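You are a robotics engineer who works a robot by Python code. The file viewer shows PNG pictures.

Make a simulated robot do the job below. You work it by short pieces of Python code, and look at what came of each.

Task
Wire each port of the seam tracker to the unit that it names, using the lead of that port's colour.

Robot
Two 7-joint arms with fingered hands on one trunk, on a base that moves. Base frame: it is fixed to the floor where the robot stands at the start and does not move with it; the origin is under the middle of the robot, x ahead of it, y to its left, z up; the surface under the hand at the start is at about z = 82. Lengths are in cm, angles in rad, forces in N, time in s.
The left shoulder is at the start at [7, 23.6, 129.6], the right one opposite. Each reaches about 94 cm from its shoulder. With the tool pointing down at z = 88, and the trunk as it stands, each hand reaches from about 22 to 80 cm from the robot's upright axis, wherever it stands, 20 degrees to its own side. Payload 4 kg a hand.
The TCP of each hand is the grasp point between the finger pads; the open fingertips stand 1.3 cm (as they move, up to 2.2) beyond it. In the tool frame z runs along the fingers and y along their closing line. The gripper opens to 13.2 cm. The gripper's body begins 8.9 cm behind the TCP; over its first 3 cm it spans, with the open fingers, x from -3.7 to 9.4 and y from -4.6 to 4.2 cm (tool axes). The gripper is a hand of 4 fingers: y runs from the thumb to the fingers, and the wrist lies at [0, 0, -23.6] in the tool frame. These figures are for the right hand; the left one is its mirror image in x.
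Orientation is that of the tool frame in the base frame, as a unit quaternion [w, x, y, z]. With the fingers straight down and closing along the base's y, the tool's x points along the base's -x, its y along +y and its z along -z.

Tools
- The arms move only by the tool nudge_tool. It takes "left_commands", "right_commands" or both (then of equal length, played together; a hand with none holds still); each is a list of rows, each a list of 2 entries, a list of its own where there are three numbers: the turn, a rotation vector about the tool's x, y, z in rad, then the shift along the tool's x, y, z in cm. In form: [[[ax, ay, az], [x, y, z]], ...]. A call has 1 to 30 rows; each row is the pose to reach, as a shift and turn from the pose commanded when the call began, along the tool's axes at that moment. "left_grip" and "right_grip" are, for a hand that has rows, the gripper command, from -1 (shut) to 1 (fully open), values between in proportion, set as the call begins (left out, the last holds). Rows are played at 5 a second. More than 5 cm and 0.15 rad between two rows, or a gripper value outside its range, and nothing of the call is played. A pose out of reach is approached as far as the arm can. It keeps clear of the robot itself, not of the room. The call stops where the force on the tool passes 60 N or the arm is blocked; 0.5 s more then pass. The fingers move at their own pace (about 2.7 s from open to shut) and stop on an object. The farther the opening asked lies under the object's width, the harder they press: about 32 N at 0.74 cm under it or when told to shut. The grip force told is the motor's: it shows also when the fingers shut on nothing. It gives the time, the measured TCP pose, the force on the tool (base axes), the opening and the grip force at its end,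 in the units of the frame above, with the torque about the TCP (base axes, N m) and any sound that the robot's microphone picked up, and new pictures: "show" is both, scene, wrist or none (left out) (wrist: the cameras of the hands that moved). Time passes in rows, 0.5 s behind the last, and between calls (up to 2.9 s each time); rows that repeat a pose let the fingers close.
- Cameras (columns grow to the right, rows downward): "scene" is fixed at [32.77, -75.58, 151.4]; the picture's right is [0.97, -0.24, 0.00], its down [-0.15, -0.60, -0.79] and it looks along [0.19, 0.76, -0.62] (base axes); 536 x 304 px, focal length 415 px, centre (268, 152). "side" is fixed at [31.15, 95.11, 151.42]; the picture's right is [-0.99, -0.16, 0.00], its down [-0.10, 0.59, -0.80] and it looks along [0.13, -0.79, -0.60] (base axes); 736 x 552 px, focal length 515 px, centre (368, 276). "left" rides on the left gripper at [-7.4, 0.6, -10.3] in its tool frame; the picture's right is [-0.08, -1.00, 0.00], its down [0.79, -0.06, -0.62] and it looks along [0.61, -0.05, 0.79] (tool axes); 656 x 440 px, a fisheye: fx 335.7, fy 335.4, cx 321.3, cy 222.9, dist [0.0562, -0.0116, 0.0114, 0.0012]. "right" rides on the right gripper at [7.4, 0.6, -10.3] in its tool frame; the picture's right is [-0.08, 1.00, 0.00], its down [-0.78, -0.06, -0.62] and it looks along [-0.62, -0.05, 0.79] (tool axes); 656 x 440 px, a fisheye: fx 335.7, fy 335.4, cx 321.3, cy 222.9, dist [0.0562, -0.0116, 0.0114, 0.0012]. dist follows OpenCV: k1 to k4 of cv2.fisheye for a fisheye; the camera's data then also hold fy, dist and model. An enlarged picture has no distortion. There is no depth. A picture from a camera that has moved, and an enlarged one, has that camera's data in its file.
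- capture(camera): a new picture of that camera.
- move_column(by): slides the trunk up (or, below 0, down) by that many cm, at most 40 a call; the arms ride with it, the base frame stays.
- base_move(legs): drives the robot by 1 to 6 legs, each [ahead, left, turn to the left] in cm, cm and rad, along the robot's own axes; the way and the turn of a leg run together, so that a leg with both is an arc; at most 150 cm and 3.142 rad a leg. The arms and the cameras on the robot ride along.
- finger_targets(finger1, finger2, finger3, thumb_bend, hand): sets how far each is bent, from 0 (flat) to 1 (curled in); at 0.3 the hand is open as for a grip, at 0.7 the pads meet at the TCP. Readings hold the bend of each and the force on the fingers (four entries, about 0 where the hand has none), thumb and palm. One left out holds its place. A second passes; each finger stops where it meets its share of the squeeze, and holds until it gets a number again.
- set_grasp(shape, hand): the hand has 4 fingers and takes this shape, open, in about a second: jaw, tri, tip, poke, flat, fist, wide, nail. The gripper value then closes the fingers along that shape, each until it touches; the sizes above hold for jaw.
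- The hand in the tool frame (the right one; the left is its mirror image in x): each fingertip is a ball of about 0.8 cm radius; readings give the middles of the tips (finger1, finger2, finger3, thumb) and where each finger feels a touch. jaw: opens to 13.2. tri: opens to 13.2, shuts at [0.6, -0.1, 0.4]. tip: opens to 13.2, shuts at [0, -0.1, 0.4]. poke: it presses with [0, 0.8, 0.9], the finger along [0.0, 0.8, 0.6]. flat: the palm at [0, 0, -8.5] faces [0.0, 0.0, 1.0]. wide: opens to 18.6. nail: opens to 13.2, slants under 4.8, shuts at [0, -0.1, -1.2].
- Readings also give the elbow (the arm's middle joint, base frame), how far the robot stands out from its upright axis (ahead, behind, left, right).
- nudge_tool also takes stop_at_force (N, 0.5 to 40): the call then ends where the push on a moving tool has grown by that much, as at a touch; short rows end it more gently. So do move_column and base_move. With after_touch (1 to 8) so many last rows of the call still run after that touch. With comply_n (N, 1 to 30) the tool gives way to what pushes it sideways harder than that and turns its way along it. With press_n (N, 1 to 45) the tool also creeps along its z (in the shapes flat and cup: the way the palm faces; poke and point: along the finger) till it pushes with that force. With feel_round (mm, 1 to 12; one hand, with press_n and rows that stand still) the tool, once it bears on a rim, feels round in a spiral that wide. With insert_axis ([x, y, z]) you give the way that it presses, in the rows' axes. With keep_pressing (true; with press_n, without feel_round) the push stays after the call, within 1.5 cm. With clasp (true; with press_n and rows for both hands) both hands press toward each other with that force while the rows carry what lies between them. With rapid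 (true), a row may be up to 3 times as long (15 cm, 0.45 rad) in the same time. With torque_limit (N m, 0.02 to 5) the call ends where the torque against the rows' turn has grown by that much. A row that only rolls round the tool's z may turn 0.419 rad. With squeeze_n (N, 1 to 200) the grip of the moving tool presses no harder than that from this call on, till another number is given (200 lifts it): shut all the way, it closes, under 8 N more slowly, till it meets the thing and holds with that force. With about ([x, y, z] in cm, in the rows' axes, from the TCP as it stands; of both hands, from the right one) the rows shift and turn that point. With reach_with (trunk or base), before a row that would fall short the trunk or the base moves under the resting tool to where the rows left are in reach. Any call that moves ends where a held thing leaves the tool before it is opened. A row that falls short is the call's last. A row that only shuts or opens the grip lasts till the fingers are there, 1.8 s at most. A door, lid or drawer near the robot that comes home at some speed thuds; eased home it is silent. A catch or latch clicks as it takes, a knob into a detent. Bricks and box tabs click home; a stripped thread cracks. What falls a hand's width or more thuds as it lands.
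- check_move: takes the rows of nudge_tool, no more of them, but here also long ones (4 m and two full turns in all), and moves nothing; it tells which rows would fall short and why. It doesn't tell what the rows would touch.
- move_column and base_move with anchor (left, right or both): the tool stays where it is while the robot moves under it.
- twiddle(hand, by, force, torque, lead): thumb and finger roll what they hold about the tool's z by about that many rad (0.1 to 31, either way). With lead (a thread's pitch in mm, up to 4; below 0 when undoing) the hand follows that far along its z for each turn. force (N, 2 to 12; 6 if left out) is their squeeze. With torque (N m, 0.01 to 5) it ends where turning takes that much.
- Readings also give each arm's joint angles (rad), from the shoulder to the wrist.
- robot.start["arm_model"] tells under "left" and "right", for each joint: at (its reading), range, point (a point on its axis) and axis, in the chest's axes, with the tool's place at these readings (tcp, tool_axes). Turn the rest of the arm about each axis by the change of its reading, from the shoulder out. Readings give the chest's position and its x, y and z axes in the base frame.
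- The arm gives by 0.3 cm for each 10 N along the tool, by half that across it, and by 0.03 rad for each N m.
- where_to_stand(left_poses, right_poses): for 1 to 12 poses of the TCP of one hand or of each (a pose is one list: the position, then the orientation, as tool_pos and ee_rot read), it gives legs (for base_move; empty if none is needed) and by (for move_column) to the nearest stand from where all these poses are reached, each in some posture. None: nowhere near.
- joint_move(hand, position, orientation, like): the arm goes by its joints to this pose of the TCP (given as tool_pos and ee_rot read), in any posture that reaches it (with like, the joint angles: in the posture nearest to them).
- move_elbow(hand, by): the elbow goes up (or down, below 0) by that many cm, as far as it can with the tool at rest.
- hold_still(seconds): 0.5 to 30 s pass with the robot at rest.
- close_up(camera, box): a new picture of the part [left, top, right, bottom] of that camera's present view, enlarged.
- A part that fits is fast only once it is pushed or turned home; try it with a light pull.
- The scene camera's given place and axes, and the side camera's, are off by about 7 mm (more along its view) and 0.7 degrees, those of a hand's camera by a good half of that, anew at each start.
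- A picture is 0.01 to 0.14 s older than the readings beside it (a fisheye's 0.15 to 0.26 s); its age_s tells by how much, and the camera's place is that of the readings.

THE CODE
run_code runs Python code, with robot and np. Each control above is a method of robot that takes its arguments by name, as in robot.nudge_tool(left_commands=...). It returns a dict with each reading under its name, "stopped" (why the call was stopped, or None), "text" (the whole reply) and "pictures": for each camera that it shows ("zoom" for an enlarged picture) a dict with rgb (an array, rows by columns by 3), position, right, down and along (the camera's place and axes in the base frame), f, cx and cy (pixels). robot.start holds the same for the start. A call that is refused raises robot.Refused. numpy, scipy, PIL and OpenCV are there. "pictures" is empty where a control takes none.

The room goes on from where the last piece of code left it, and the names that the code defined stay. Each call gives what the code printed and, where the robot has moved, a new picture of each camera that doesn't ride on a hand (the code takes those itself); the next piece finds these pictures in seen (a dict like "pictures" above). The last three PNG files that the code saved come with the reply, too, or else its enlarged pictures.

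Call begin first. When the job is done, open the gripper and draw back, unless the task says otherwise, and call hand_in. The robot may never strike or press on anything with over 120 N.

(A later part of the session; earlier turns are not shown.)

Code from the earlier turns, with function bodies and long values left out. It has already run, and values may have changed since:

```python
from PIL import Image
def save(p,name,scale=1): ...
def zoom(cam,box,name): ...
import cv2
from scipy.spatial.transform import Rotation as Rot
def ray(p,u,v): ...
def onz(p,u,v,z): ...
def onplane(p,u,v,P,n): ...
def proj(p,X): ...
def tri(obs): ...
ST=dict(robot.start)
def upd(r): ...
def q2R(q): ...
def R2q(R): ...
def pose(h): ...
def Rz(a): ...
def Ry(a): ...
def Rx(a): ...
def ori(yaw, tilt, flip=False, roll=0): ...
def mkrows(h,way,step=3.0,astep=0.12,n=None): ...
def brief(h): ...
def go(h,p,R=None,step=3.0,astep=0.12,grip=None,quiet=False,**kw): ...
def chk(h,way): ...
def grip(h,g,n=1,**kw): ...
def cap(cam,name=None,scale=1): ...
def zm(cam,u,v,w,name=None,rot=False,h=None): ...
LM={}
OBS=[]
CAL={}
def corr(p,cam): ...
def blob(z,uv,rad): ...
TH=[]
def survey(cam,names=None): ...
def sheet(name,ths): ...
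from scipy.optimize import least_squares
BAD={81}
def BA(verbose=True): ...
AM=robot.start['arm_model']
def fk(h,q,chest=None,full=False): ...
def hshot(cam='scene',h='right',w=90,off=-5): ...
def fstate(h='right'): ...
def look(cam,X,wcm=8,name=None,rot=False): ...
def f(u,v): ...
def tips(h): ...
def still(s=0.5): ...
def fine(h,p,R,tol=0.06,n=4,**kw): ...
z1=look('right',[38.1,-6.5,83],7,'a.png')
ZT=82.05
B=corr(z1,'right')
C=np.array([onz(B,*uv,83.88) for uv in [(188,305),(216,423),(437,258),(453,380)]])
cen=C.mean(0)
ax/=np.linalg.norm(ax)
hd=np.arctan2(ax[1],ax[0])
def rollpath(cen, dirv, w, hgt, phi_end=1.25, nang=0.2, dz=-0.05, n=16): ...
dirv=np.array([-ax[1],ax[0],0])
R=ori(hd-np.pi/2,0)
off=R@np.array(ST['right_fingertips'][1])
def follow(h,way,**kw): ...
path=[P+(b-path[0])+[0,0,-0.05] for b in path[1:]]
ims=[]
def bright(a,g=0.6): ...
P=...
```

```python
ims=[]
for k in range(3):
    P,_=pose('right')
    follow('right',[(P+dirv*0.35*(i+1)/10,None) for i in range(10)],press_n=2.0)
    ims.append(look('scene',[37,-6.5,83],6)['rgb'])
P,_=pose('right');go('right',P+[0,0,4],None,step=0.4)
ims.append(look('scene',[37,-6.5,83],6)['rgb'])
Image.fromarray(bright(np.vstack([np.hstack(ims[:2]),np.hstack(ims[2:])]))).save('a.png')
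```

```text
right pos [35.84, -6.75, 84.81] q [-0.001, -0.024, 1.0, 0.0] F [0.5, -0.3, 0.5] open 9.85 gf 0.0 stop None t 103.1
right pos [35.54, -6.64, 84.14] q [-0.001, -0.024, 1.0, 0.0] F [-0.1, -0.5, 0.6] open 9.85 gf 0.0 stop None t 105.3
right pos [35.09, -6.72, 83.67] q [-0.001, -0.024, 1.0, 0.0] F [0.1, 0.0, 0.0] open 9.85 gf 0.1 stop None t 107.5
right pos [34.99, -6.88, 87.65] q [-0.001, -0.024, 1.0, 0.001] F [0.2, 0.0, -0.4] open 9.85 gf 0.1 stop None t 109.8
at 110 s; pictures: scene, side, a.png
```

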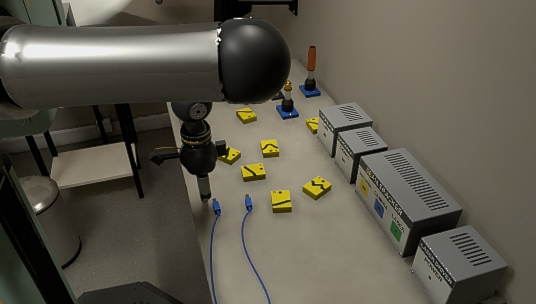

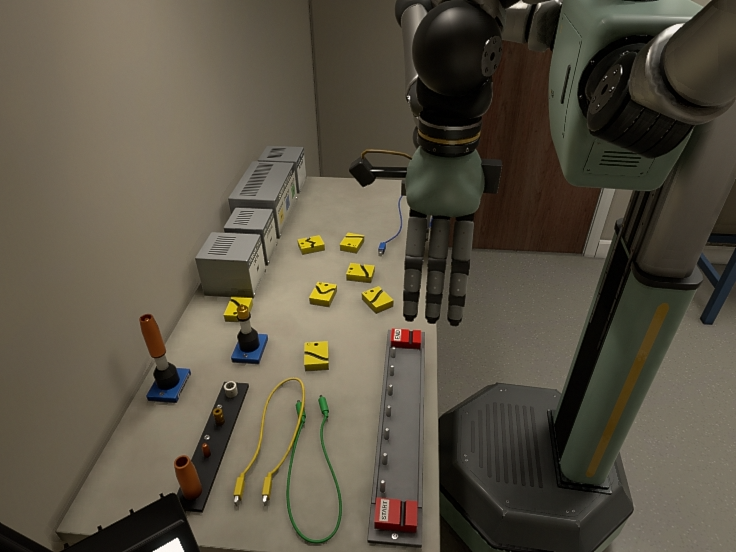

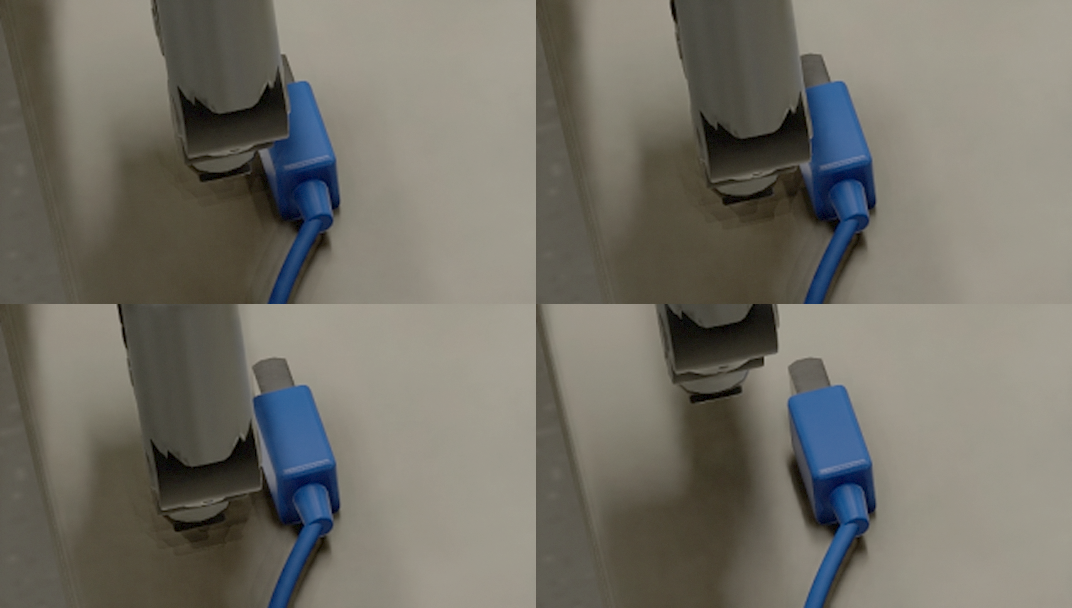

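```python
go('right',[42,-20,104],ori(0,0));still()
c=corr(cap('right'),'right');P,R=pose('right')
for n,uv,x in [('f2 dip',(378,190),0.9),('f2 pip',(449,248),1.0),('th ip',(259,204),1.0),('th mp',(162,257),1.1),('f1 dip',(614,160),3.2),('f1 pip',(612,208),3.3)]:
    print(n,R.T@(onplane(c,*uv,P+R[:,0]*x,R[:,0])-P))
def ik(h,P,R,q0,wq=0.02,lim=0.06):
    rg=np.array(AM[h]['range']); q0=np.clip(q0,rg[:,0]+lim+1e-3,rg[:,1]-lim-1e-3)
    def f(q):
        p,r=fk(h,q); return np.r_[p-P,30*Rot.from_matrix(r@R.T).as_rotvec(),wq*(q-q0)]
    s=least_squares(f,q0,bounds=(rg[:,0]+lim,rg[:,1]-lim),max_nfev=60); return s.x,np.linalg.norm(s.fun[:6])
def iks(h,P,R,n=14):
    rg=np.array(AM[h]['range']); out=[]; rs=np.random.RandomState(0)
    for i in range(n):
        q,e=ik(h,np.array(P,float),R,rs.uniform(rg[:,0],rg[:,1]))
        if e<0.1: out.append((np.min(np.minimum(q-rg[:,0],rg[:,1]-q)),q,fk(h,q,full=True)[2][3]))
    out.sort(key=lambda t:-t[0]); return out
def handR(Rp,th):  # plug frame columns a,s,u ; camera on the nose side
    a,s,u=Rp.T; z=a*np.sin(th)-u*np.cos(th); y=-s; return np.c_[np.cross(y,z),y,z]
def handL(Rp,ph):
    a,s,u=Rp.T; z=a*np.sin(ph)-s*np.cos(ph); y=-u; return np.c_[np.cross(y,z),y,z]
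RH=Rx(np.pi/4)
for nm,h,P,R in [('L pick blue','left',[44.7,-6.5,83.5],ori(np.pi/2,0)),('L over','left',[50,-8,104],handL(RH,-0.1)),('R over','right',[50,-8,104],handR(RH,0.7)),('R camdata','right',[67,9.7,87],handR(Rz(.064),0.7)),('R laser','right',[70,-37,87],handR(Rz(.064),0.7)),('L yellow','left',[54,57,83.5],ori(np.pi/2,0))]:
    print(nm)
    for m,q,e in iks(h,P,R)[:4]: print('  ',round(m,2),q,e.round(0))
```

```text
right pos [41.98, -19.76, 103.9] q [-0.001, -0.002, 1.0, 0.003] F [-0.3, 0.4, -0.3] open 9.85 gf 0.0 stop None t 111.8
f2 dip [ 0.9    2.078 -1.086]
f2 pip [ 1.     3.538 -4.144]
th ip [ 1.    -1.747 -1.627]
th mp [ 1.1   -4.18  -4.034]
f1 dip [ 3.2    8.547 -3.528]
f1 pip [ 3.3    6.437 -5.795]
L pick blue
   0.23 [ 1.739 -0.167 -2.28   1.567 -0.832  0.169  0.167] [ 41.  15. 133.]
   0.06 [ 0.209 -0.252 -0.531  1.624 -0.287 -1.947 -2.3  ] [17. 13. 97.]
   0.06 [ 0.295 -0.14  -0.758  1.624  0.286 -1.947 -2.646] [19. 16. 97.]
   0.06 [ 1.311  0.017 -1.697  1.441 -1.406 -0.24  -0.15 ] [ 40.  21. 120.]
L over
   0.73 [ 1.675  0.536 -1.81   1.784 -0.625  0.364 -1.779] [ 38.  38. 132.]
   0.61 [ 1.777  0.511 -1.959  1.795 -0.484  0.393 -1.713] [ 38.  38. 135.]
   0.48 [ 1.385  0.533 -1.392  1.741 -0.986  0.246 -1.943] [ 38.  38. 124.]
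   0.47 [ 1.869  0.475 -2.099  1.803 -0.343  0.415 -1.646] [ 38.  37. 137.]
R over
   0.1 [ 0.371  0.814 -0.456  2.411 -0.984 -0.7   -2.234] [ 19. -48. 107.]
   0.1 [ 0.394  0.842 -0.494  2.412 -0.95  -0.696 -2.228] [ 19. -49. 108.]
   0.1 [ 0.558  0.978 -0.73   2.417 -0.776 -0.677 -2.191] [ 20. -51. 112.]
   0.09 [ 0.659  1.029 -0.861  2.419 -0.701 -0.67  -2.175] [ 21. -52. 115.]
R camdata
   0.4 [ 1.083  0.014 -1.407  1.175 -0.826 -1.03  -2.603] [ 38. -21. 113.]
   0.36 [ 0.673 -0.039 -1.007  1.277  0.069 -1.262  2.461] [ 30. -20. 103.]
   0.36 [ 1.062  0.017 -1.378  1.18  -0.807 -1.05  -2.647] [ 38. -21. 113.]
   0.35 [ 0.716 -0.013 -1.037  1.277 -0.094 -1.261  2.649] [ 31. -21. 104.]
R laser
   0.58 [ 0.362  0.178  0.334  1.465 -0.729 -1.098  1.924] [ 22. -31.  98.]
   0.51 [ 0.369  0.111  0.395  1.476 -0.663 -1.138  1.788] [ 22. -29.  98.]
   0.15 [ 0.519 -0.254  0.668  1.52   0.163 -1.243  0.664] [ 26. -17. 101.]
   0.06 [ 1.203  1.008 -1.61   1.495 -0.509 -0.382 -2.942] [ 27. -51. 121.]
L yellow
   0.41 [ 1.538  0.969 -2.127  0.993 -1.057  0.29  -1.464] [ 29.  50. 127.]
   0.24 [1.442 0.237 1.936 0.91  1.23  0.102 0.383] [ 40.  34. 124.]
   0.21 [ 0.507  0.353  0.441  1.177  0.308 -1.794  2.286] [ 25.  37. 103.]
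   0.21 [ 0.526  0.377  0.352  1.134  0.594 -1.799  2.064] [ 26.  37. 103.]
at 112 s; pictures: scene, side
```

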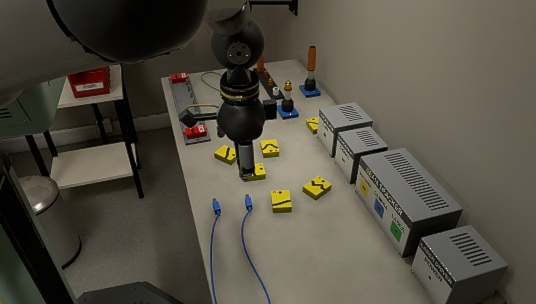

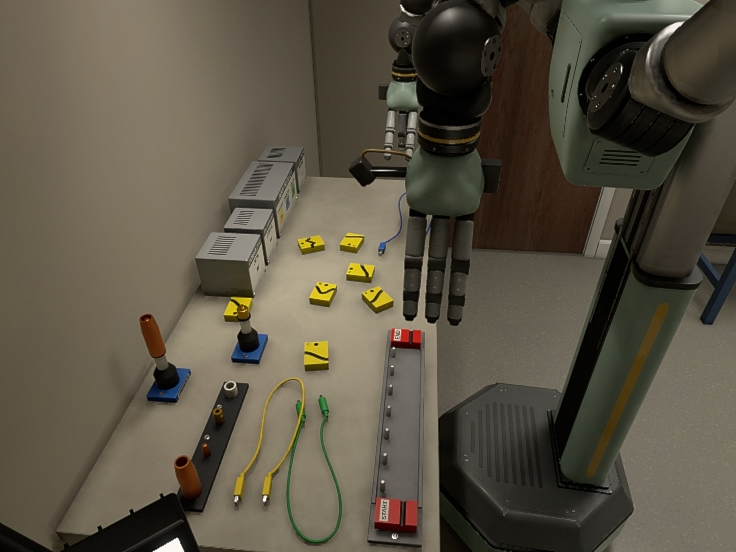

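```python
def best(h,P,R,q0,dz=0):
    rg=np.array(AM[h]['range']); mid=rg.mean(1); half=(rg[:,1]-rg[:,0])/2; P=np.array(P,float)-[0,0,dz]
    def f(q):
        p,r=fk(h,q); return np.r_[p-P,30*Rot.from_matrix(r@R.T).as_rotvec(),0.1*((q-mid)/half)**4]
    s=least_squares(f,q0,bounds=(rg[:,0],rg[:,1]),max_nfev=200); q=s.x
    return round(float(np.linalg.norm(s.fun[:6])),2),round(float(np.min(np.minimum(q-rg[:,0],rg[:,1]-q))),2),q.round(2),(fk(h,q,full=True)[2][3]+[0,0,dz]).round(0)
q0=np.array([1.7,0.4,-1.9,1.8,-0.6,-0.3,-1.9])
for dz in (0,-10,-18):
    print('dz',dz)
    for nm,h,P,R in [('L pick blue','left',[44.7,-6.5,83.5],ori(np.pi/2,0)),('L over','left',[54,-5,100],handL(Rz(0.4)@RH,-0.1)),('R over','right',[54,-5,100],handR(Rz(0.4)@RH,0.7)),('R camdata','right',[67,9.7,87],handR(Rz(.064),0.7)),('R laser','right',[70,-37,87],handR(Rz(.064),0.7)),('L yellow','left',[54,57,83.5],ori(np.pi/2,0))]:
        print('  ',nm,best(h,P,R,q0,dz))
def caps(h,P,R,w):
    # capsules (a,b,r) of a hand in the tip pinch opened to w
    m=1 if h=='right' else -1; y=w/2+0.8; C=[]
    def add(n,a,b,r): C.append((n,P+R@(np.array(a,float)*[m,1,1]),P+R@(np.array(b,float)*[m,1,1]),r))
    d=y-0.35; f=[(0,y,0.5),(0,2.08+d*0.95,-1.15),(0,3.55+d*0.6,-4.15),(0,3.0,-9)]
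    d=y-0.75; t=[(0,-y,0.35),(0,-1.75-d*0.95,-1.55),(0,-4.2-d*0.7,-4.05),(0,-3.3,-9)]
    for i,r in enumerate([0.85,1.2,1.35]): add('f%d'%i,f[i],f[i+1],r); add('t%d'%i,t[i],t[i+1],r+0.05)
    for x in (2.3,-2.3): add('o',(x,10.3,-1.3),(x,3,-9),1.15)
    for yy in (-2,2): add('palm',(-1.5,yy,-11),(1.5,yy,-11),2.8)
    add('wrist',(0,0,-13),(0,0,-24),4.5); add('cam',(8,-1,-10.8),(8,2,-10.8),2.0); add('camarm',(4,0,-11),(8,0,-11),1.0)
    return C
def clear(A,B):
    t=np.linspace(0,1,14)[:,None]; out=[]
    for n,a,b,r in A:
        for n2,a2,b2,r2 in B:
            out.append((round(float(np.linalg.norm((a+(b-a)*t)[:,None]-(a2+(b2-a2)*t)[None],axis=2).min()-r-r2),2),n,n2))
    return sorted(out)[:3]
I=np.eye(3)
for ph in (0,-0.2,-0.4,-0.55):
    RL=handL(I,ph);RR=handR(I,0.7)
    for sep in (0.9,1.3):
        print(ph,sep,clear(caps('left',np.array([sep,0,0])-RL[:,2]*0.43,RL,1.4),caps('right',-RR[:,2]*0.43,RR,2.8)),clear(caps('left',np.array([sep,0,0])-RL[:,2]*0.43,RL,2.6),caps('right',-RR[:,2]*0.43,RR,1.8)))
```

```text
dz 0
   L pick blue (0.0, 0.34, array([ 1.55, -0.05, -2.02,  1.51, -1.13,  0.  , -0.  ]), array([ 41.,  19., 127.]))
   L over (0.0, 0.65, array([ 1.33,  0.65, -1.47,  1.86, -0.79, -0.06, -1.69]), array([ 36.,  42., 122.]))
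   R over (0.0, 0.45, array([ 1.25,  1.02, -1.59,  2.06, -0.39, -0.09, -2.42]), array([ 27., -52., 123.]))
   R camdata (0.0, 0.37, array([ 1.28, -0.04, -1.71,  1.15, -0.92, -0.81, -2.25]), array([ 40., -19., 119.]))
   R laser (0.0, 0.24, array([ 1.49,  0.96, -2.05,  1.51, -0.38, -0.32, -2.76]), array([ 29., -51., 126.]))
   L yellow (0.0, 0.32, array([ 1.44,  0.98, -1.92,  0.95, -1.15,  0.2 , -1.55]), array([ 28.,  51., 125.]))
dz -10
   L pick blue (0.0, 0.36, array([ 1.83, -0.04, -2.02,  1.68, -1.09,  0.21,  0.14]), array([ 41.,  19., 127.]))
   L over (0.0, 0.59, array([ 1.6 ,  0.66, -1.52,  1.92, -0.84,  0.07, -1.47]), array([ 36.,  42., 120.]))
   R over (0.0, 0.36, array([ 1.36,  1.04, -1.38,  2.15, -0.63, -0.05, -2.21]), array([ 27., -52., 115.]))
   R camdata (0.0, 0.33, array([ 1.57, -0.06, -1.79,  1.28, -1.13, -0.61, -1.92]), array([ 41., -19., 118.]))
   R laser (0.0, 0.28, array([ 1.64,  1.05, -1.93,  1.64, -0.65, -0.31, -2.72]), array([ 27., -52., 120.]))
   L yellow (0.0, 0.2, array([ 1.79,  1.04, -2.14,  1.11, -1.27,  0.27, -1.49]), array([ 27.,  52., 122.]))
dz -18
   L pick blue (0.0, 0.38, array([ 2.04, -0.02, -1.99,  1.74, -1.07,  0.39,  0.19]), array([ 38.,  20., 126.]))
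   L over (0.0, 0.6, array([ 1.81,  0.65, -1.54,  1.91, -0.86,  0.21, -1.34]), array([ 36.,  42., 118.]))
   R over (0.0, 0.35, array([ 1.55,  1.04, -1.34,  2.17, -0.76,  0.04, -2.04]), array([ 27., -52., 111.]))
   R camdata (0.0, 0.32, array([ 1.84, -0.09, -1.91,  1.36, -1.14, -0.36, -1.75]), array([ 40., -18., 119.]))
   R laser (0.0, 0.34, array([ 1.78,  1.08, -1.86,  1.68, -0.85, -0.26, -2.66]), array([ 26., -53., 114.]))
   L yellow (0.0, 0.11, array([ 2.05,  1.01, -2.33,  1.15, -1.36,  0.37, -1.48]), array([ 26.,  52., 119.]))
0 0.9 [(0.13, 't1', 't1'), (0.24, 't1', 't0'), (0.49, 't0', 't1')] [(0.24, 't1', 't1'), (0.54, 't1', 't0'), (0.59, 't0', 't1')]
0 1.3 [(0.47, 't1', 't1'), (0.5, 't1', 't0'), (0.81, 't0', 't0')] [(0.56, 't1', 't1'), (0.82, 't1', 't0'), (0.91, 't0', 't1')]
-0.2 0.9 [(0.48, 't1', 't1'), (0.51, 't1', 't0'), (0.73, 't0', 't0')] [(0.57, 't1', 't1'), (0.82, 't1', 't0'), (0.88, 't0', 't1')]
-0.2 1.3 [(0.78, 't1', 't0'), (0.84, 't1', 't1'), (0.94, 't0', 't0')] [(0.91, 't1', 't1'), (1.11, 't1', 't0'), (1.13, 't0', 't0')]
-0.4 0.9 [(0.79, 't1', 't0'), (0.84, 't0', 't0'), (0.86, 't1', 't1')] [(0.92, 't1', 't1'), (0.98, 't0', 't0'), (1.05, 'f0', 'f0')]
-0.4 1.3 [(1.05, 't0', 't0'), (1.07, 't1', 't0'), (1.16, 'f0', 'f0')] [(1.15, 't0', 't0'), (1.19, 'f0', 'f0'), (1.27, 't1', 't1')]
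-0.55 0.9 [(0.91, 't0', 't0'), (1.0, 't1', 't0'), (1.01, 'f0', 'f0')] [(0.99, 't0', 't0'), (1.05, 'f0', 'f0'), (1.18, 'f0', 't0')]
-0.55 1.3 [(1.11, 't0', 't0'), (1.16, 'f0', 'f0'), (1.27, 't1', 't0')] [(1.16, 't0', 't0'), (1.19, 'f0', 'f0'), (1.32, 't0', 'f0')]
at 112 s; pictures: none, as the robot has not moved
```

```python
go('right',[48,-26,106],ori(1.5,0),astep=0.14);go('right',[50,-30,106],ori(2.9,0),astep=0.14)
go('right',[54,-30,104],handR(Rz(0.4),0.5));print(ST['right_joint angles'],ST['right_elbow'])
upd(robot.set_grasp(shape='tip',hand='left'))
b=best('left',[48,24,110],ori(0.3,0),q0);print(b)
r=upd(robot.joint_move(hand='left',position=[48,24,110],orientation=R2q(ori(0.3,0)),like=[float(x) for x in b[2]]));brief('left');print(ST['left_joint angles'],ST['left_elbow'],ST['chest position'])
cap('left','a.png')
```

```text
right pos [48.02, -26.23, 106.06] q [-0.001, -0.68, 0.733, 0.001] F [-0.4, 0.9, -0.1] open 9.85 gf 0.1 stop None t 114.9
right pos [50.16, -29.87, 105.87] q [0.001, 0.993, -0.118, 0.0] F [0.3, 0.3, 0.4] open 9.85 gf 0.0 stop None t 117.5
right pos [53.95, -30.12, 103.99] q [-0.047, 0.949, 0.191, 0.247] F [-0.1, 1.5, 0.5] open 9.85 gf 0.0 stop None t 119.4
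[2.162, 1.232, -2.176, 2.154, -0.986, -0.11, -2.662] [19.73, -55.33, 135.16]
(0.0, 0.23, array([ 2.36,  0.72, -2.24,  2.  , -1.24,  0.47, -1.67]), array([ 28.,  44., 147.]))
left pos [48.12, 23.96, 110.03] q [0.001, -0.15, 0.989, 0.0] F [-0.5, 0.6, 0.1] open 13.19 gf 0.0 stop None t 125.7
[2.323, 0.74, -2.176, 2.016, -1.285, 0.45, -1.665] [28.46, 44.85, 146.43] [0.39, -0.11, 129.17]
at 126 s; pictures: scene, side, a.png
```

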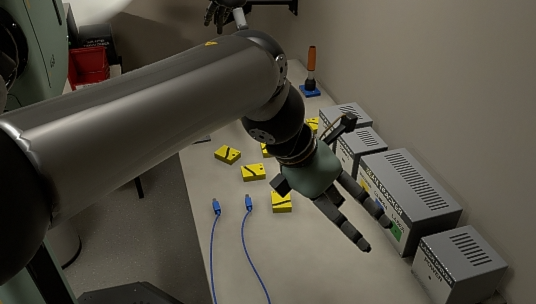

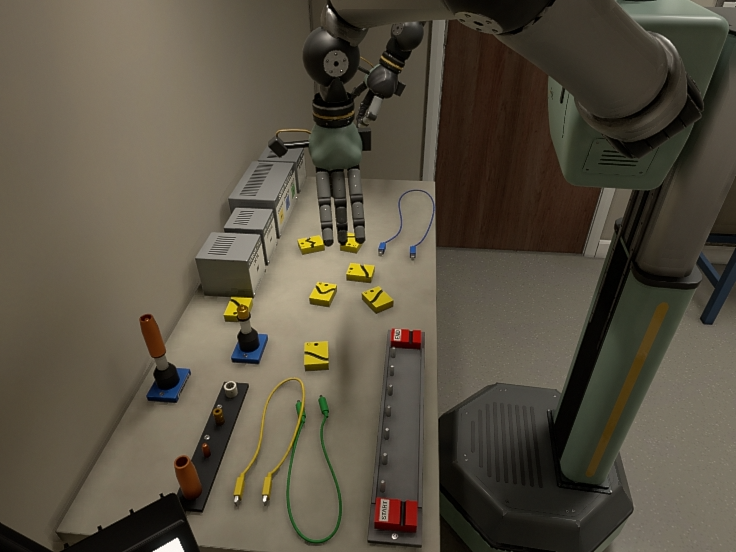

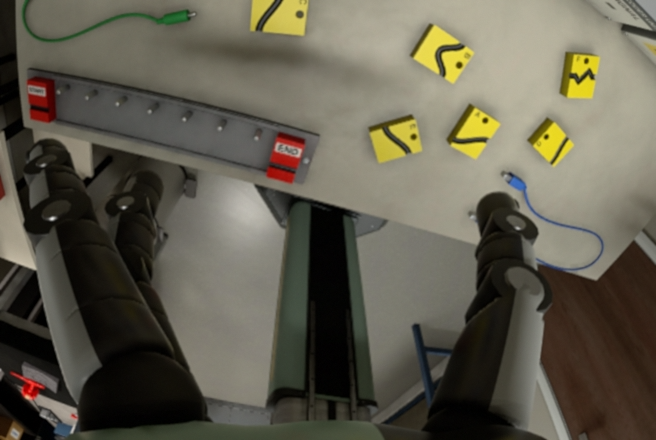

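```python
TH.clear()
go('right',[52,-38,104],handR(Rz(0.2),0.5));still();survey('right')
survey('left')
for P,R in [([56,12,102],ori(0.0,0.2)),([54,8,100],ori(1.2,0.1)),([54,2,98],ori(2.2,-0.2)),([52,-4,97],ori(2.8,-0.3)),([48,-2,96],ori(1.57,-0.3))]:
    t=chk('left',[(P,R)]).split('\n')[0]; print(t)
    go('left',P,R,astep=0.14);still(); c=survey('left'); print(ST['left_joint angles'])
sheet('a.png',TH);save(c,'b.png')
BAD|={i for i,o in enumerate(OBS) if o['view']==11}
BA()
```

```text
right pos [51.86, -37.97, 104.21] q [-0.028, 0.965, 0.097, 0.243] F [-0.8, -0.3, -0.2] open 9.85 gf 0.0 stop None t 127.4
right 12 ['D', 'A', 'F']
left 13 ['D', 'A', 'B', 'F', 'C']
every row is in reach
left pos [55.74, 11.95, 101.78] q [0.099, 0.002, 0.995, 0.0] F [0.9, 0.3, -0.2] open 13.19 gf 0.0 stop None t 129.7
left 14 ['D', 'A', 'B', 'F', 'C']
[2.08, 0.412, -2.152, 1.861, -1.059, 0.148, -1.74]
every row is in reach
left pos [54.12, 8.24, 100.13] q [0.042, -0.564, 0.824, 0.027] F [-0.1, -0.3, 0.5] open 13.19 gf 0.1 stop None t 132.5
left 15 ['D', 'B', 'F', 'camdata', 'encsig']
[1.967, 0.239, -2.061, 1.667, -1.232, 0.29, -0.56]
every row is in reach
left pos [53.99, 2.05, 97.89] q [0.044, 0.887, -0.452, 0.089] F [0.6, -0.9, 0.5] open 13.19 gf 0.1 stop None t 135.8
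left 16 ['D', 'A', 'F', 'camdata', 'encsig', 'yel', 'blu', 'grn', 'laser']
[1.768, 0.361, -1.852, 1.742, -1.15, 0.056, 0.449]
every row is in reach
left pos [52.06, -4.03, 97.07] q [0.028, 0.975, -0.166, 0.147] F [0.0, -0.4, -1.0] open 13.19 gf 0.0 stop None t 137.7
left 17 ['D', 'B', 'F', 'camdata', 'encsig', 'yel', 'blu', 'grn']
[1.721, 0.18, -1.796, 1.787, -1.25, -0.187, 1.26]
every row is in reach
left pos [47.91, -1.9, 96.28] q [-0.104, -0.697, 0.702, -0.104] F [0.5, 0.3, -1.2] open 13.19 gf 0.1 stop None t 140.3
left 18 ['D', 'F', 'encsig', 'yel', 'laser']
[1.756, 0.372, -1.911, 1.857, -0.965, 0.113, -0.073]
left [-0.187  0.275  0.054] [ 4.257  4.848 -1.351]
right [0.168 0.316 0.169] [ 1.642  3.443 -0.734]
scene [0.228 0.09  0.835] [ 8.631 -5.706 -0.311]
side [ 0.003 -0.24   0.609] [-1.158 -3.727  3.971]
D [52.676 -6.173 83.824]
A [50.318  3.434 83.81 ]
B [54.486 10.118 83.804]
F [63.813 -4.828 83.826]
C [52.275 27.949 83.82 ]
camdata [69.384 10.036 86.544]
encsig [70.143 -1.449 86.531]
yel [ 70.825 -12.116  86.535]
blu [ 71.26  -18.888  86.535]
grn [ 71.696 -25.662  86.533]
laser [ 72.464 -37.329  86.521]
rms 0.05750254630453025 max 0.551945370444722 [(10, 'B', np.float64(0.14)), (14, 'B', np.float64(0.15)), (16, 'A', np.float64(0.14)), (17, 'camdata', np.float64(0.55))]
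view rms [0.058 0.062 0.04  1.573 1.128 1.186]
at 141 s; pictures: scene, side, a.png, b.png
```

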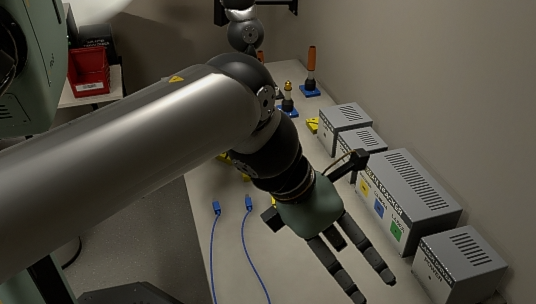

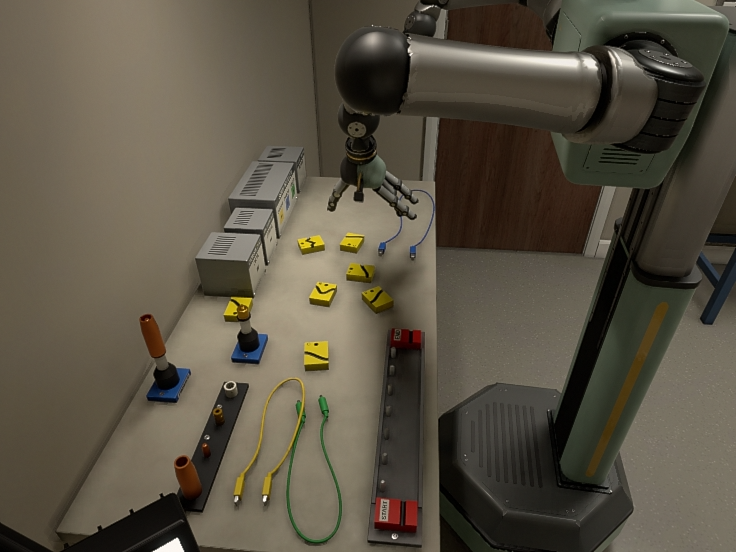

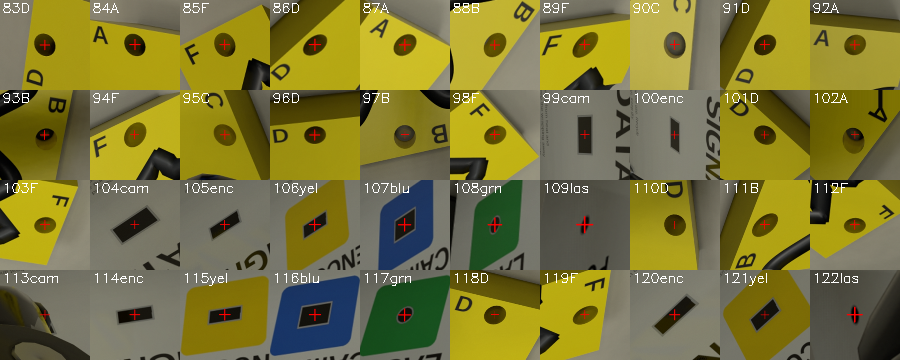

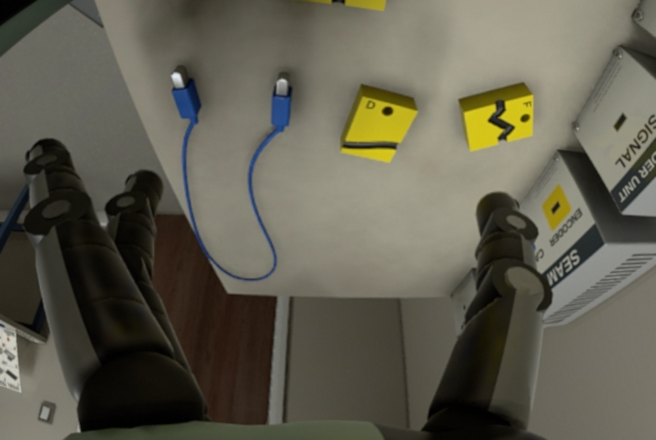

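```python
BAD|={113,93,102,71}
import io,contextlib
with contextlib.redirect_stdout(io.StringIO()) as fo: BA()
print(fo.getvalue()[-420:])
DIM={'blue':dict(L=2.7,W=1.8,T=1.38,l=1.2,w=1.17,t=0.78)}
def wire(kind):
    d=DIM[kind]; E=[]
    def box(x0,x1,w,t):
        c=[(w/2,t/2),(-w/2,t/2),(-w/2,-t/2),(w/2,-t/2)] if not d.get('round') else [(w/2*np.cos(a),w/2*np.sin(a)) for a in np.arange(12)*np.pi/6]
        for i in range(len(c)):
            j=(i+1)%len(c)
            E.append(((x0,*c[i]),(x0,*c[j])));E.append(((x1,*c[i]),(x1,*c[j])))
            if not d.get('round') or i%3==0: E.append(((x0,*c[i]),(x1,*c[i])))
    box(-d['L']/2,d['L']/2,d['W'],d['T']); box(d['L']/2,d['L']/2+d['l'],d['w'],d['t'])
    E.append(((-d['L']/2,0,0),(-d['L']/2-1.1,0,0)))
    return np.array(E,float)
def ov(z,cam,plugs=(),pts=(),g=0.6,name=None):
    im=np.ascontiguousarray(bright(z['rgb'],g)); c=corr(z,cam)
    S=lambda X: tuple(int(round(x*16)) for x in proj(c,X))
    for kind,C,Rp in plugs:
        for a,b in wire(kind): cv2.line(im,S(C+Rp@a),S(C+Rp@b),(255,60,60),1,cv2.LINE_AA,4)
    for X in pts: cv2.circle(im,S(X),64,(255,0,255),1,cv2.LINE_AA,4)
    if name: Image.fromarray(im).save(name)
    return im
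def standing(hd): # plug on its narrow side: s up
    a=np.array([np.cos(hd),np.sin(hd),0]); s=np.array([0,0,1.]); return np.c_[a,s,np.cross(a,s)]
Cp=np.array([44.62,-6.72,82.93]);Rp=standing(1.52)
RL=handL(Rp,-0.3)
go('left',Cp+Rp[:,0]*0.55+[0,0,4.5],RL,grip=-0.52);grip('left',-0.52);still();fstate('left')
zl=look('left',Cp,6.5);ov(zl,'left',[('blue',Cp,Rp)],name='a.png')
zs=look('side',Cp,7);ov(zs,'side',[('blue',Cp,Rp)],name='b.png')
```

```text
.214  3.14 ]
D [52.683 -6.177 83.814]
A [50.327  3.417 83.814]
B [54.489 10.103 83.822]
F [63.826 -4.83  83.811]
C [52.288 27.945 83.828]
camdata [69.408 10.035 86.536]
encsig [70.162 -1.448 86.517]
yel [ 70.844 -12.123  86.521]
blu [ 71.277 -18.899  86.524]
grn [ 71.71  -25.675  86.524]
laser [ 72.477 -37.348  86.512]
rms 0.011941515020416875 max 0.02842022033891883 []
view rms [0.06  0.059 0.045 1.638 1.085 1.249]

left pos [44.76, -6.21, 87.34] q [-0.111, -0.683, 0.714, -0.105] F [-0.5, -0.2, 0.1] open 8.36 gf 0.1 stop None t 142.0
tip open 3.08 gf 0.1 tips [[-2.3, 10.19, -1.26], [-0.07, 1.96, 0.55], [2.3, 10.23, -1.26], [0.04, -2.62, 0.32]] bend [0.02, 0.63, 0.0, 0.6] ff [0.1, 0.0, 0.0, 0.0, 0.0, 0.0]
at 143 s; pictures: scene, side, a.png, b.png
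```

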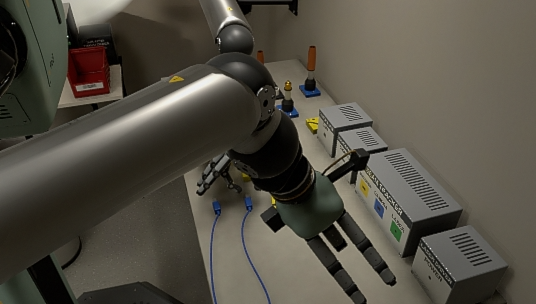

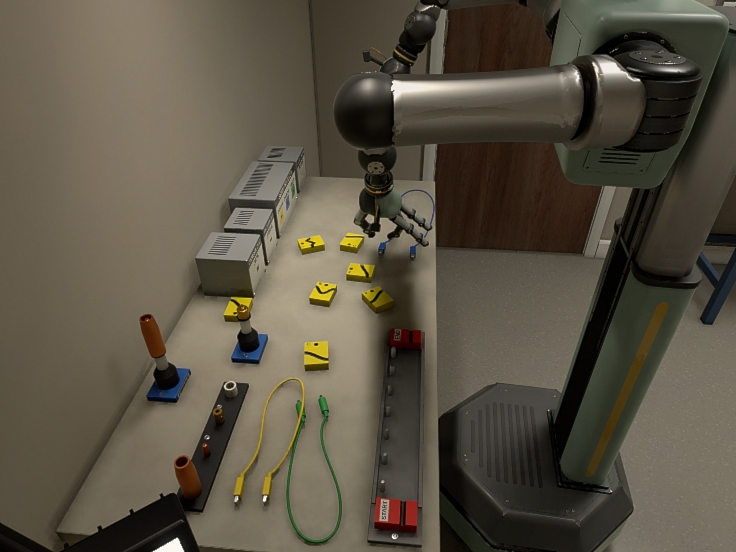

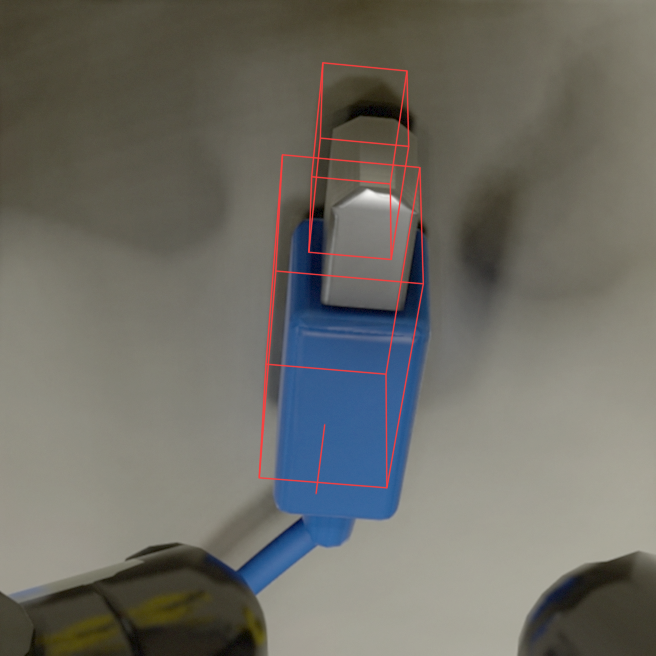

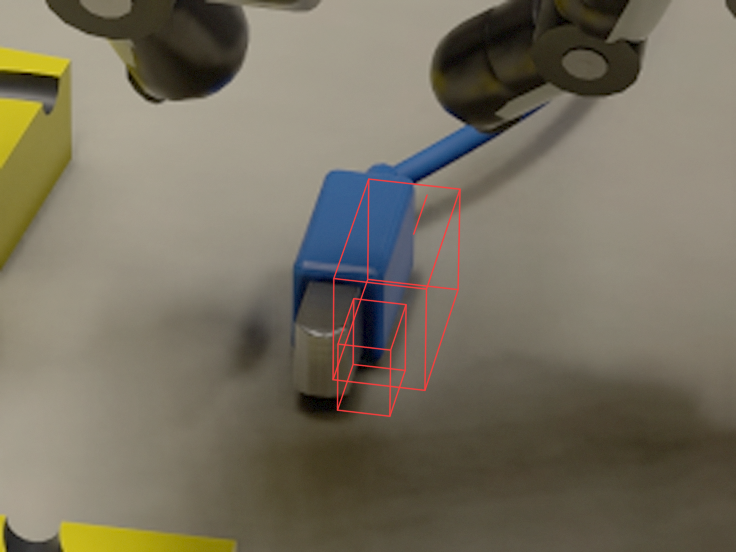

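```python
print({k:v.round(4) for k,v in CAL.items()}); print(ST['robot x, y, heading'])
zs=look('side',[48,-5,83],16);ov(zs,'side',[('blue',Cp,Rp)],[LM['D'],LM['A']],name='b.png')
zc=look('scene',[48,-5,83],12);ov(zc,'scene',[('blue',Cp,Rp)],[LM['D'],LM['A']],name='c.png')
B=corr(zl,'left');print([onz(B,*uv,83.85) for uv in [(276,515),(399,520),(285,328),(420,338)]])
```

```text
{'right': array([ 0.156,  0.31 ,  0.166,  0.002,  0.004, -0.001]), 'scene': array([ 0.237,  0.103,  0.798,  0.009, -0.006, -0.   ]), 'side': array([-0.056, -0.388,  0.519, -0.002, -0.003,  0.003]), 'left': array([-0.168,  0.276,  0.038,  0.004,  0.004, -0.002])}
[-0.22, 0.04, 0.004]
[array([44.057, -8.584, 83.85 ]), array([45.416, -8.582, 83.85 ]), array([44.103, -5.986, 83.85 ]), array([45.41 , -6.034, 83.85 ])]
at 143 s; pictures: b.png, c.png
```

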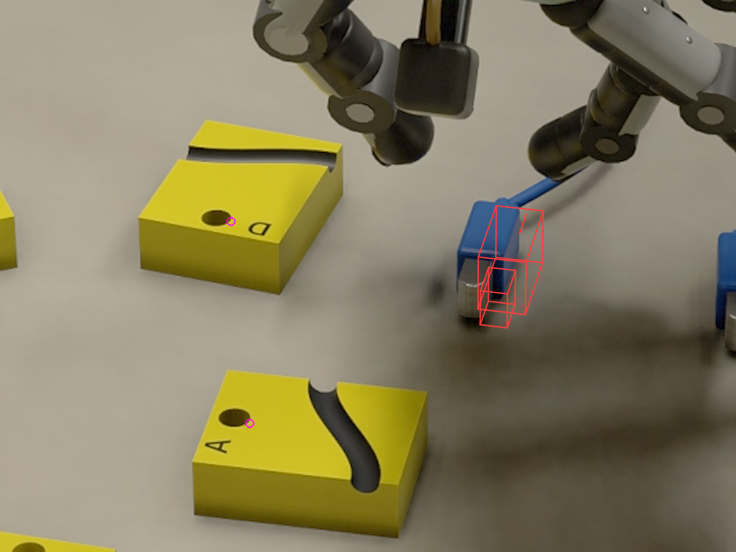

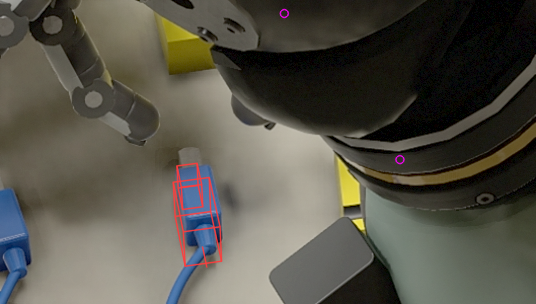

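```python
_corr=corr
def corr(p,cam):
    if p.get('done'): return p
    q=dict(_corr(p,cam)); q['done']=True; return q
def look(cam,X,wcm=8,name=None,rot=False):
    c=corr(cap(cam),cam); u,v=proj(c,X); d=np.linalg.norm(np.array(X)-c['position']); H,W=c['rgb'].shape[:2]
    w=int(min(max(c['f']*wcm/d,30),H))
    z=zm(cam,u,v,int(w*W/H) if cam in('scene','side') else w,name,rot,h=w)
    for k in('position','right','down','along'): z[k]=c[k]
    z['done']=True; z['cam']=cam
    return z
zl['done']=True
C=np.array([onz(zl,*uv,83.83) for uv in [(276,517),(399,521),(285,326),(420,337)]]);print(C)
def from4(C,zc):
    cen=C.mean(0); ax=(C[2]+C[3]-C[0]-C[1]); cen[2]=zc; return cen,np.arctan2(ax[1],ax[0])
Cp,hd=from4(C,82.92);Rp=standing(hd);print(Cp,hd)
ov(zl,'left',[('blue',Cp,Rp)],name='a.png')
zs=look('side',Cp,7);ov(zs,'side',[('blue',Cp,Rp)],name='b.png')
zc=look('scene',Cp,6);ov(zc,'scene',[('blue',Cp,Rp)],name='c.png');
```

```text
[[44.151 -8.329 83.83 ]
 [45.496 -8.315 83.83 ]
 [44.208 -5.696 83.83 ]
 [45.497 -5.761 83.83 ]]
[44.838 -7.025 82.92 ] 1.559558773384398
at 143 s; pictures: a.png, b.png, c.png
```

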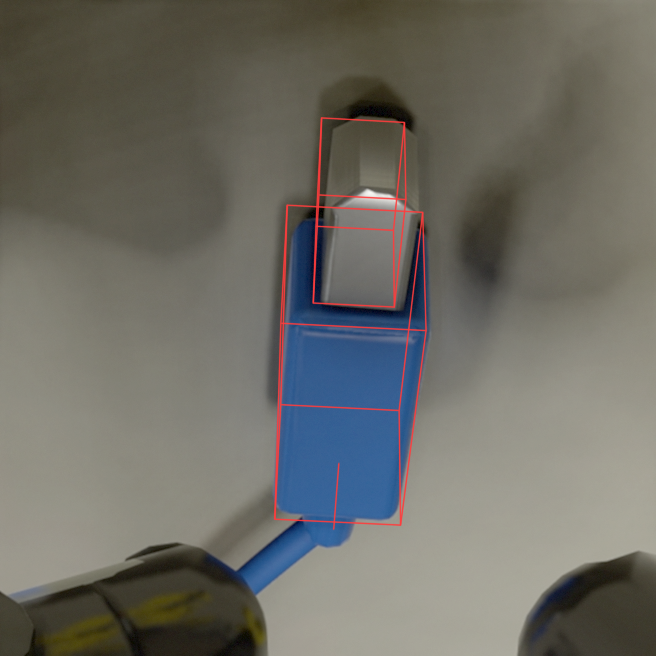

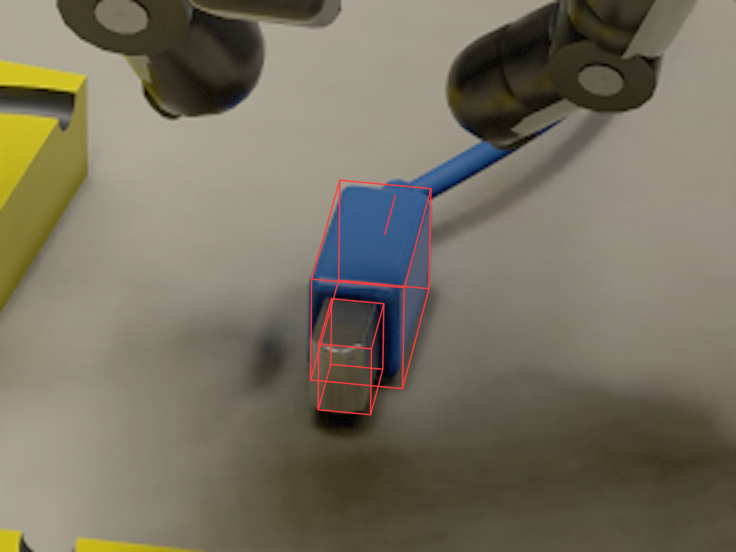

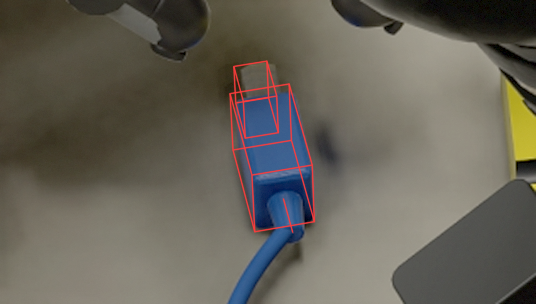

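```python
DIM['blue'].update(L=2.62,W=1.78,T=1.38,l=1.25)
Cp=np.array([44.87,-7.0,82.92]);Rp=standing(1.525);RL=handL(Rp,-0.3)
def ft(h,f2=None,th=None,o=0):
    a={}
    if o is not None: a.update(finger1=o,finger3=o)
    if f2 is not None: a.update(finger2=f2,thumb_bend=f2 if th is None else th)
    r=upd(robot.finger_targets(hand=h,**a)); 
    if r['stopped']: print(r['stopped'])
    return r
ft('left',0.6);still();fstate('left')
PC=np.array([0,-0.1,0.42])
T=Cp+Rp[:,0]*0.45+[0,0,0.14]-RL@PC
go('left',T+[0,0,2.2],RL,step=1);fine('left',T+[0,0,2.0],RL,tol=0.12,n=2)
go('left',T,RL,step=0.3,stop_at_force=5);fine('left',T,RL,tol=0.1,n=2,stop_at_force=5);print(T,tips('left'))
zl=look('left',Cp,7);ov(zl,'left',[('blue',Cp,Rp)],name='a.png')
zc=look('scene',Cp,7);ov(zc,'scene',[('blue',Cp,Rp)],name='c.png');
```

```text
fingers open 11.85 gf 0.1 tips [[-2.32, 10.36, -1.36], [-0.03, 2.45, 0.49], [2.28, 10.2, -1.08], [0.05, -2.64, 0.27]] bend [0.0, 0.6, 0.01, 0.6] ff [0.0, 0.0, 0.1, 0.1, 0.0, 0.0]
left pos [44.86, -6.48, 85.61] q [-0.108, -0.681, 0.717, -0.103] F [-0.7, 0.0, 0.3] open 11.85 gf 0.1 stop None t 145.7
left pos [44.77, -6.42, 85.55] q [-0.108, -0.683, 0.715, -0.103] F [1.0, -0.1, 0.7] open 11.85 gf 0.0 stop None t 147.4
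left pos [44.92, -6.48, 83.42] q [-0.107, -0.683, 0.715, -0.103] F [1.3, 0.3, 1.9] open 11.82 gf 0.7 stop None t 149.1
left pos [44.68, -6.36, 83.51] q [-0.113, -0.683, 0.714, -0.102] F [-1.4, 1.0, 4.1] open 11.71 gf 2.4 stop None t 150.5
[44.796 -6.422 83.461] [[34.456 -3.268 84.199]
 [42.223 -6.367 83.055]
 [34.421 -7.742 85.315]
 [47.214 -6.505 83.298]]
at 151 s; pictures: scene, side, a.png, c.png
```

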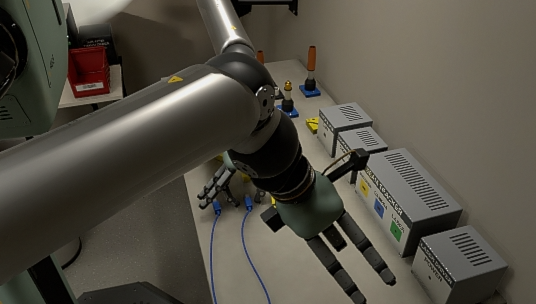

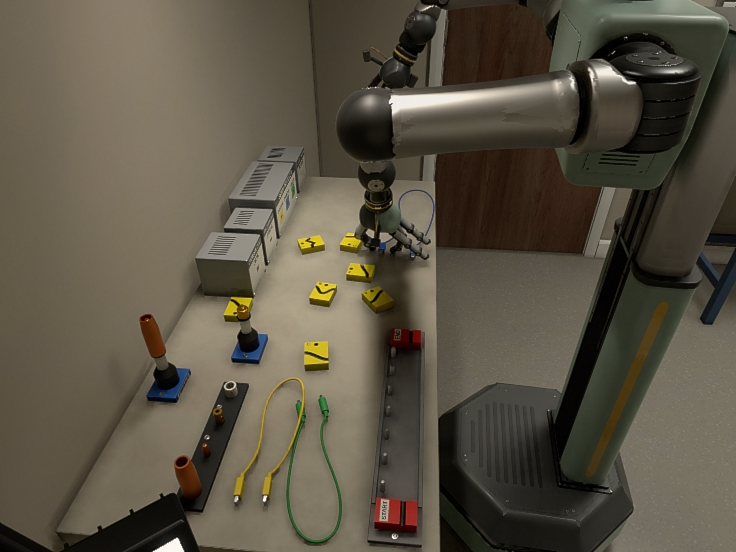

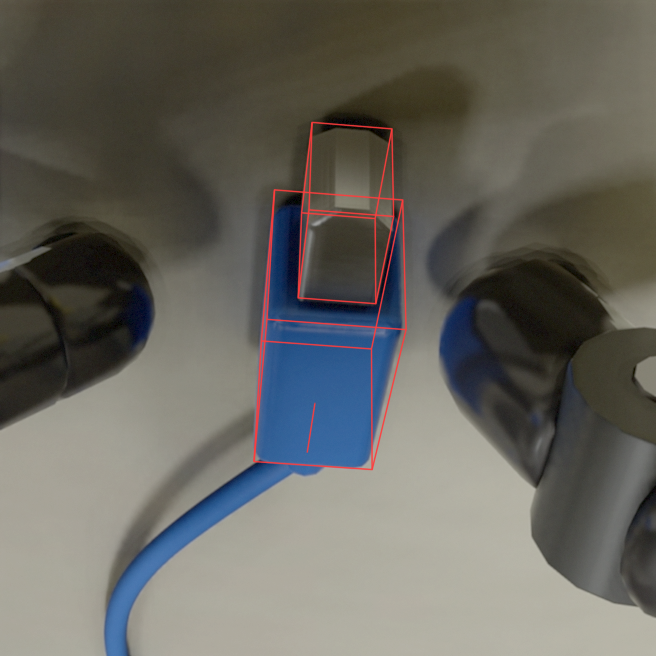

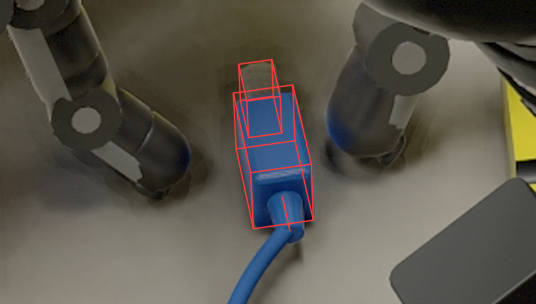

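```python
print([l for l in ST['text'].split('\n') if 'touch' in l or 'finger f' in l])
P,_=pose('left');go('left',P+[0.08,0,0.16],RL);fstate('left')
ft('left',0.8);fstate('left');still(1);fstate('left');brief('left');print(tips('left'))
print([l for l in ST['text'].split('\n') if 'touch' in l or 'finger f' in l])
zl=look('left',Cp,7);ov(zl,'left',[('blue',Cp,Rp)],name='a.png')
zc=look('scene',Cp,7);ov(zc,'scene',[('blue',Cp,Rp)],name='c.png');
```

```text
['left_finger forces: [0.0, 3.2, 0.1, 0.1, 1.4, 0.0]', 'left_touch: [-, [-0.51, 2.38, 1.37], -, [-0.66, -2.8, 1.33]]', 'right_finger forces: [0.0, 0.1, 0.0, 0.0, 0.1, 0.1]']
left pos [44.79, -6.36, 83.67] q [-0.105, -0.685, 0.714, -0.104] F [-0.4, -0.4, -0.6] open 11.87 gf 0.1 stop stopped in row 1 (left hand): the held thing left the tool; the commanded pose is now the measured one t 151.7
fingers open 11.87 gf 0.1 tips [[-2.32, 10.36, -1.36], [0.0, 2.45, 0.5], [2.26, 10.23, -1.18], [0.09, -2.74, 0.19]] bend [0.0, 0.6, 0.01, 0.57] ff [0.0, 0.1, 0.0, 0.0, 0.0, 0.0]
fingers open 9.56 gf 16.9 tips [[-2.32, 10.36, -1.36], [0.01, 2.14, 0.35], [2.26, 10.23, -1.18], [0.03, -0.4, 0.06]] bend [0.0, 0.62, 0.0, 0.71] ff [0.0, 17.3, 0.0, 0.0, 17.4, 0.0]
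fingers open 9.56 gf 17.1 tips [[-2.32, 10.36, -1.36], [0.01, 2.14, 0.35], [2.25, 10.31, -1.16], [0.03, -0.4, 0.06]] bend [0.0, 0.62, 0.0, 0.71] ff [0.0, 17.3, 0.0, 0.0, 17.3, 0.0]
left pos [44.78, -6.4, 83.67] q [-0.105, -0.685, 0.714, -0.104] F [0.0, 0.0, 0.0] open 9.56 gf 17.1 stop None t 153.9
[[34.532 -3.364 84.245]
 [42.639 -6.425 83.328]
 [34.397 -7.791 85.389]
 [45.178 -6.462 83.623]]
['left_finger forces: [0.0, 17.3, 0.0, 0.0, 17.3, 0.0]', 'left_touch: [-, [0.03, 1.61, 0.28], -, [-0.03, 0.21, 0.17]]', 'right_finger forces: [0.0, 0.1, 0.0, 0.1, 0.0, 0.1]']
at 154 s; pictures: scene, side, a.png, c.png
```

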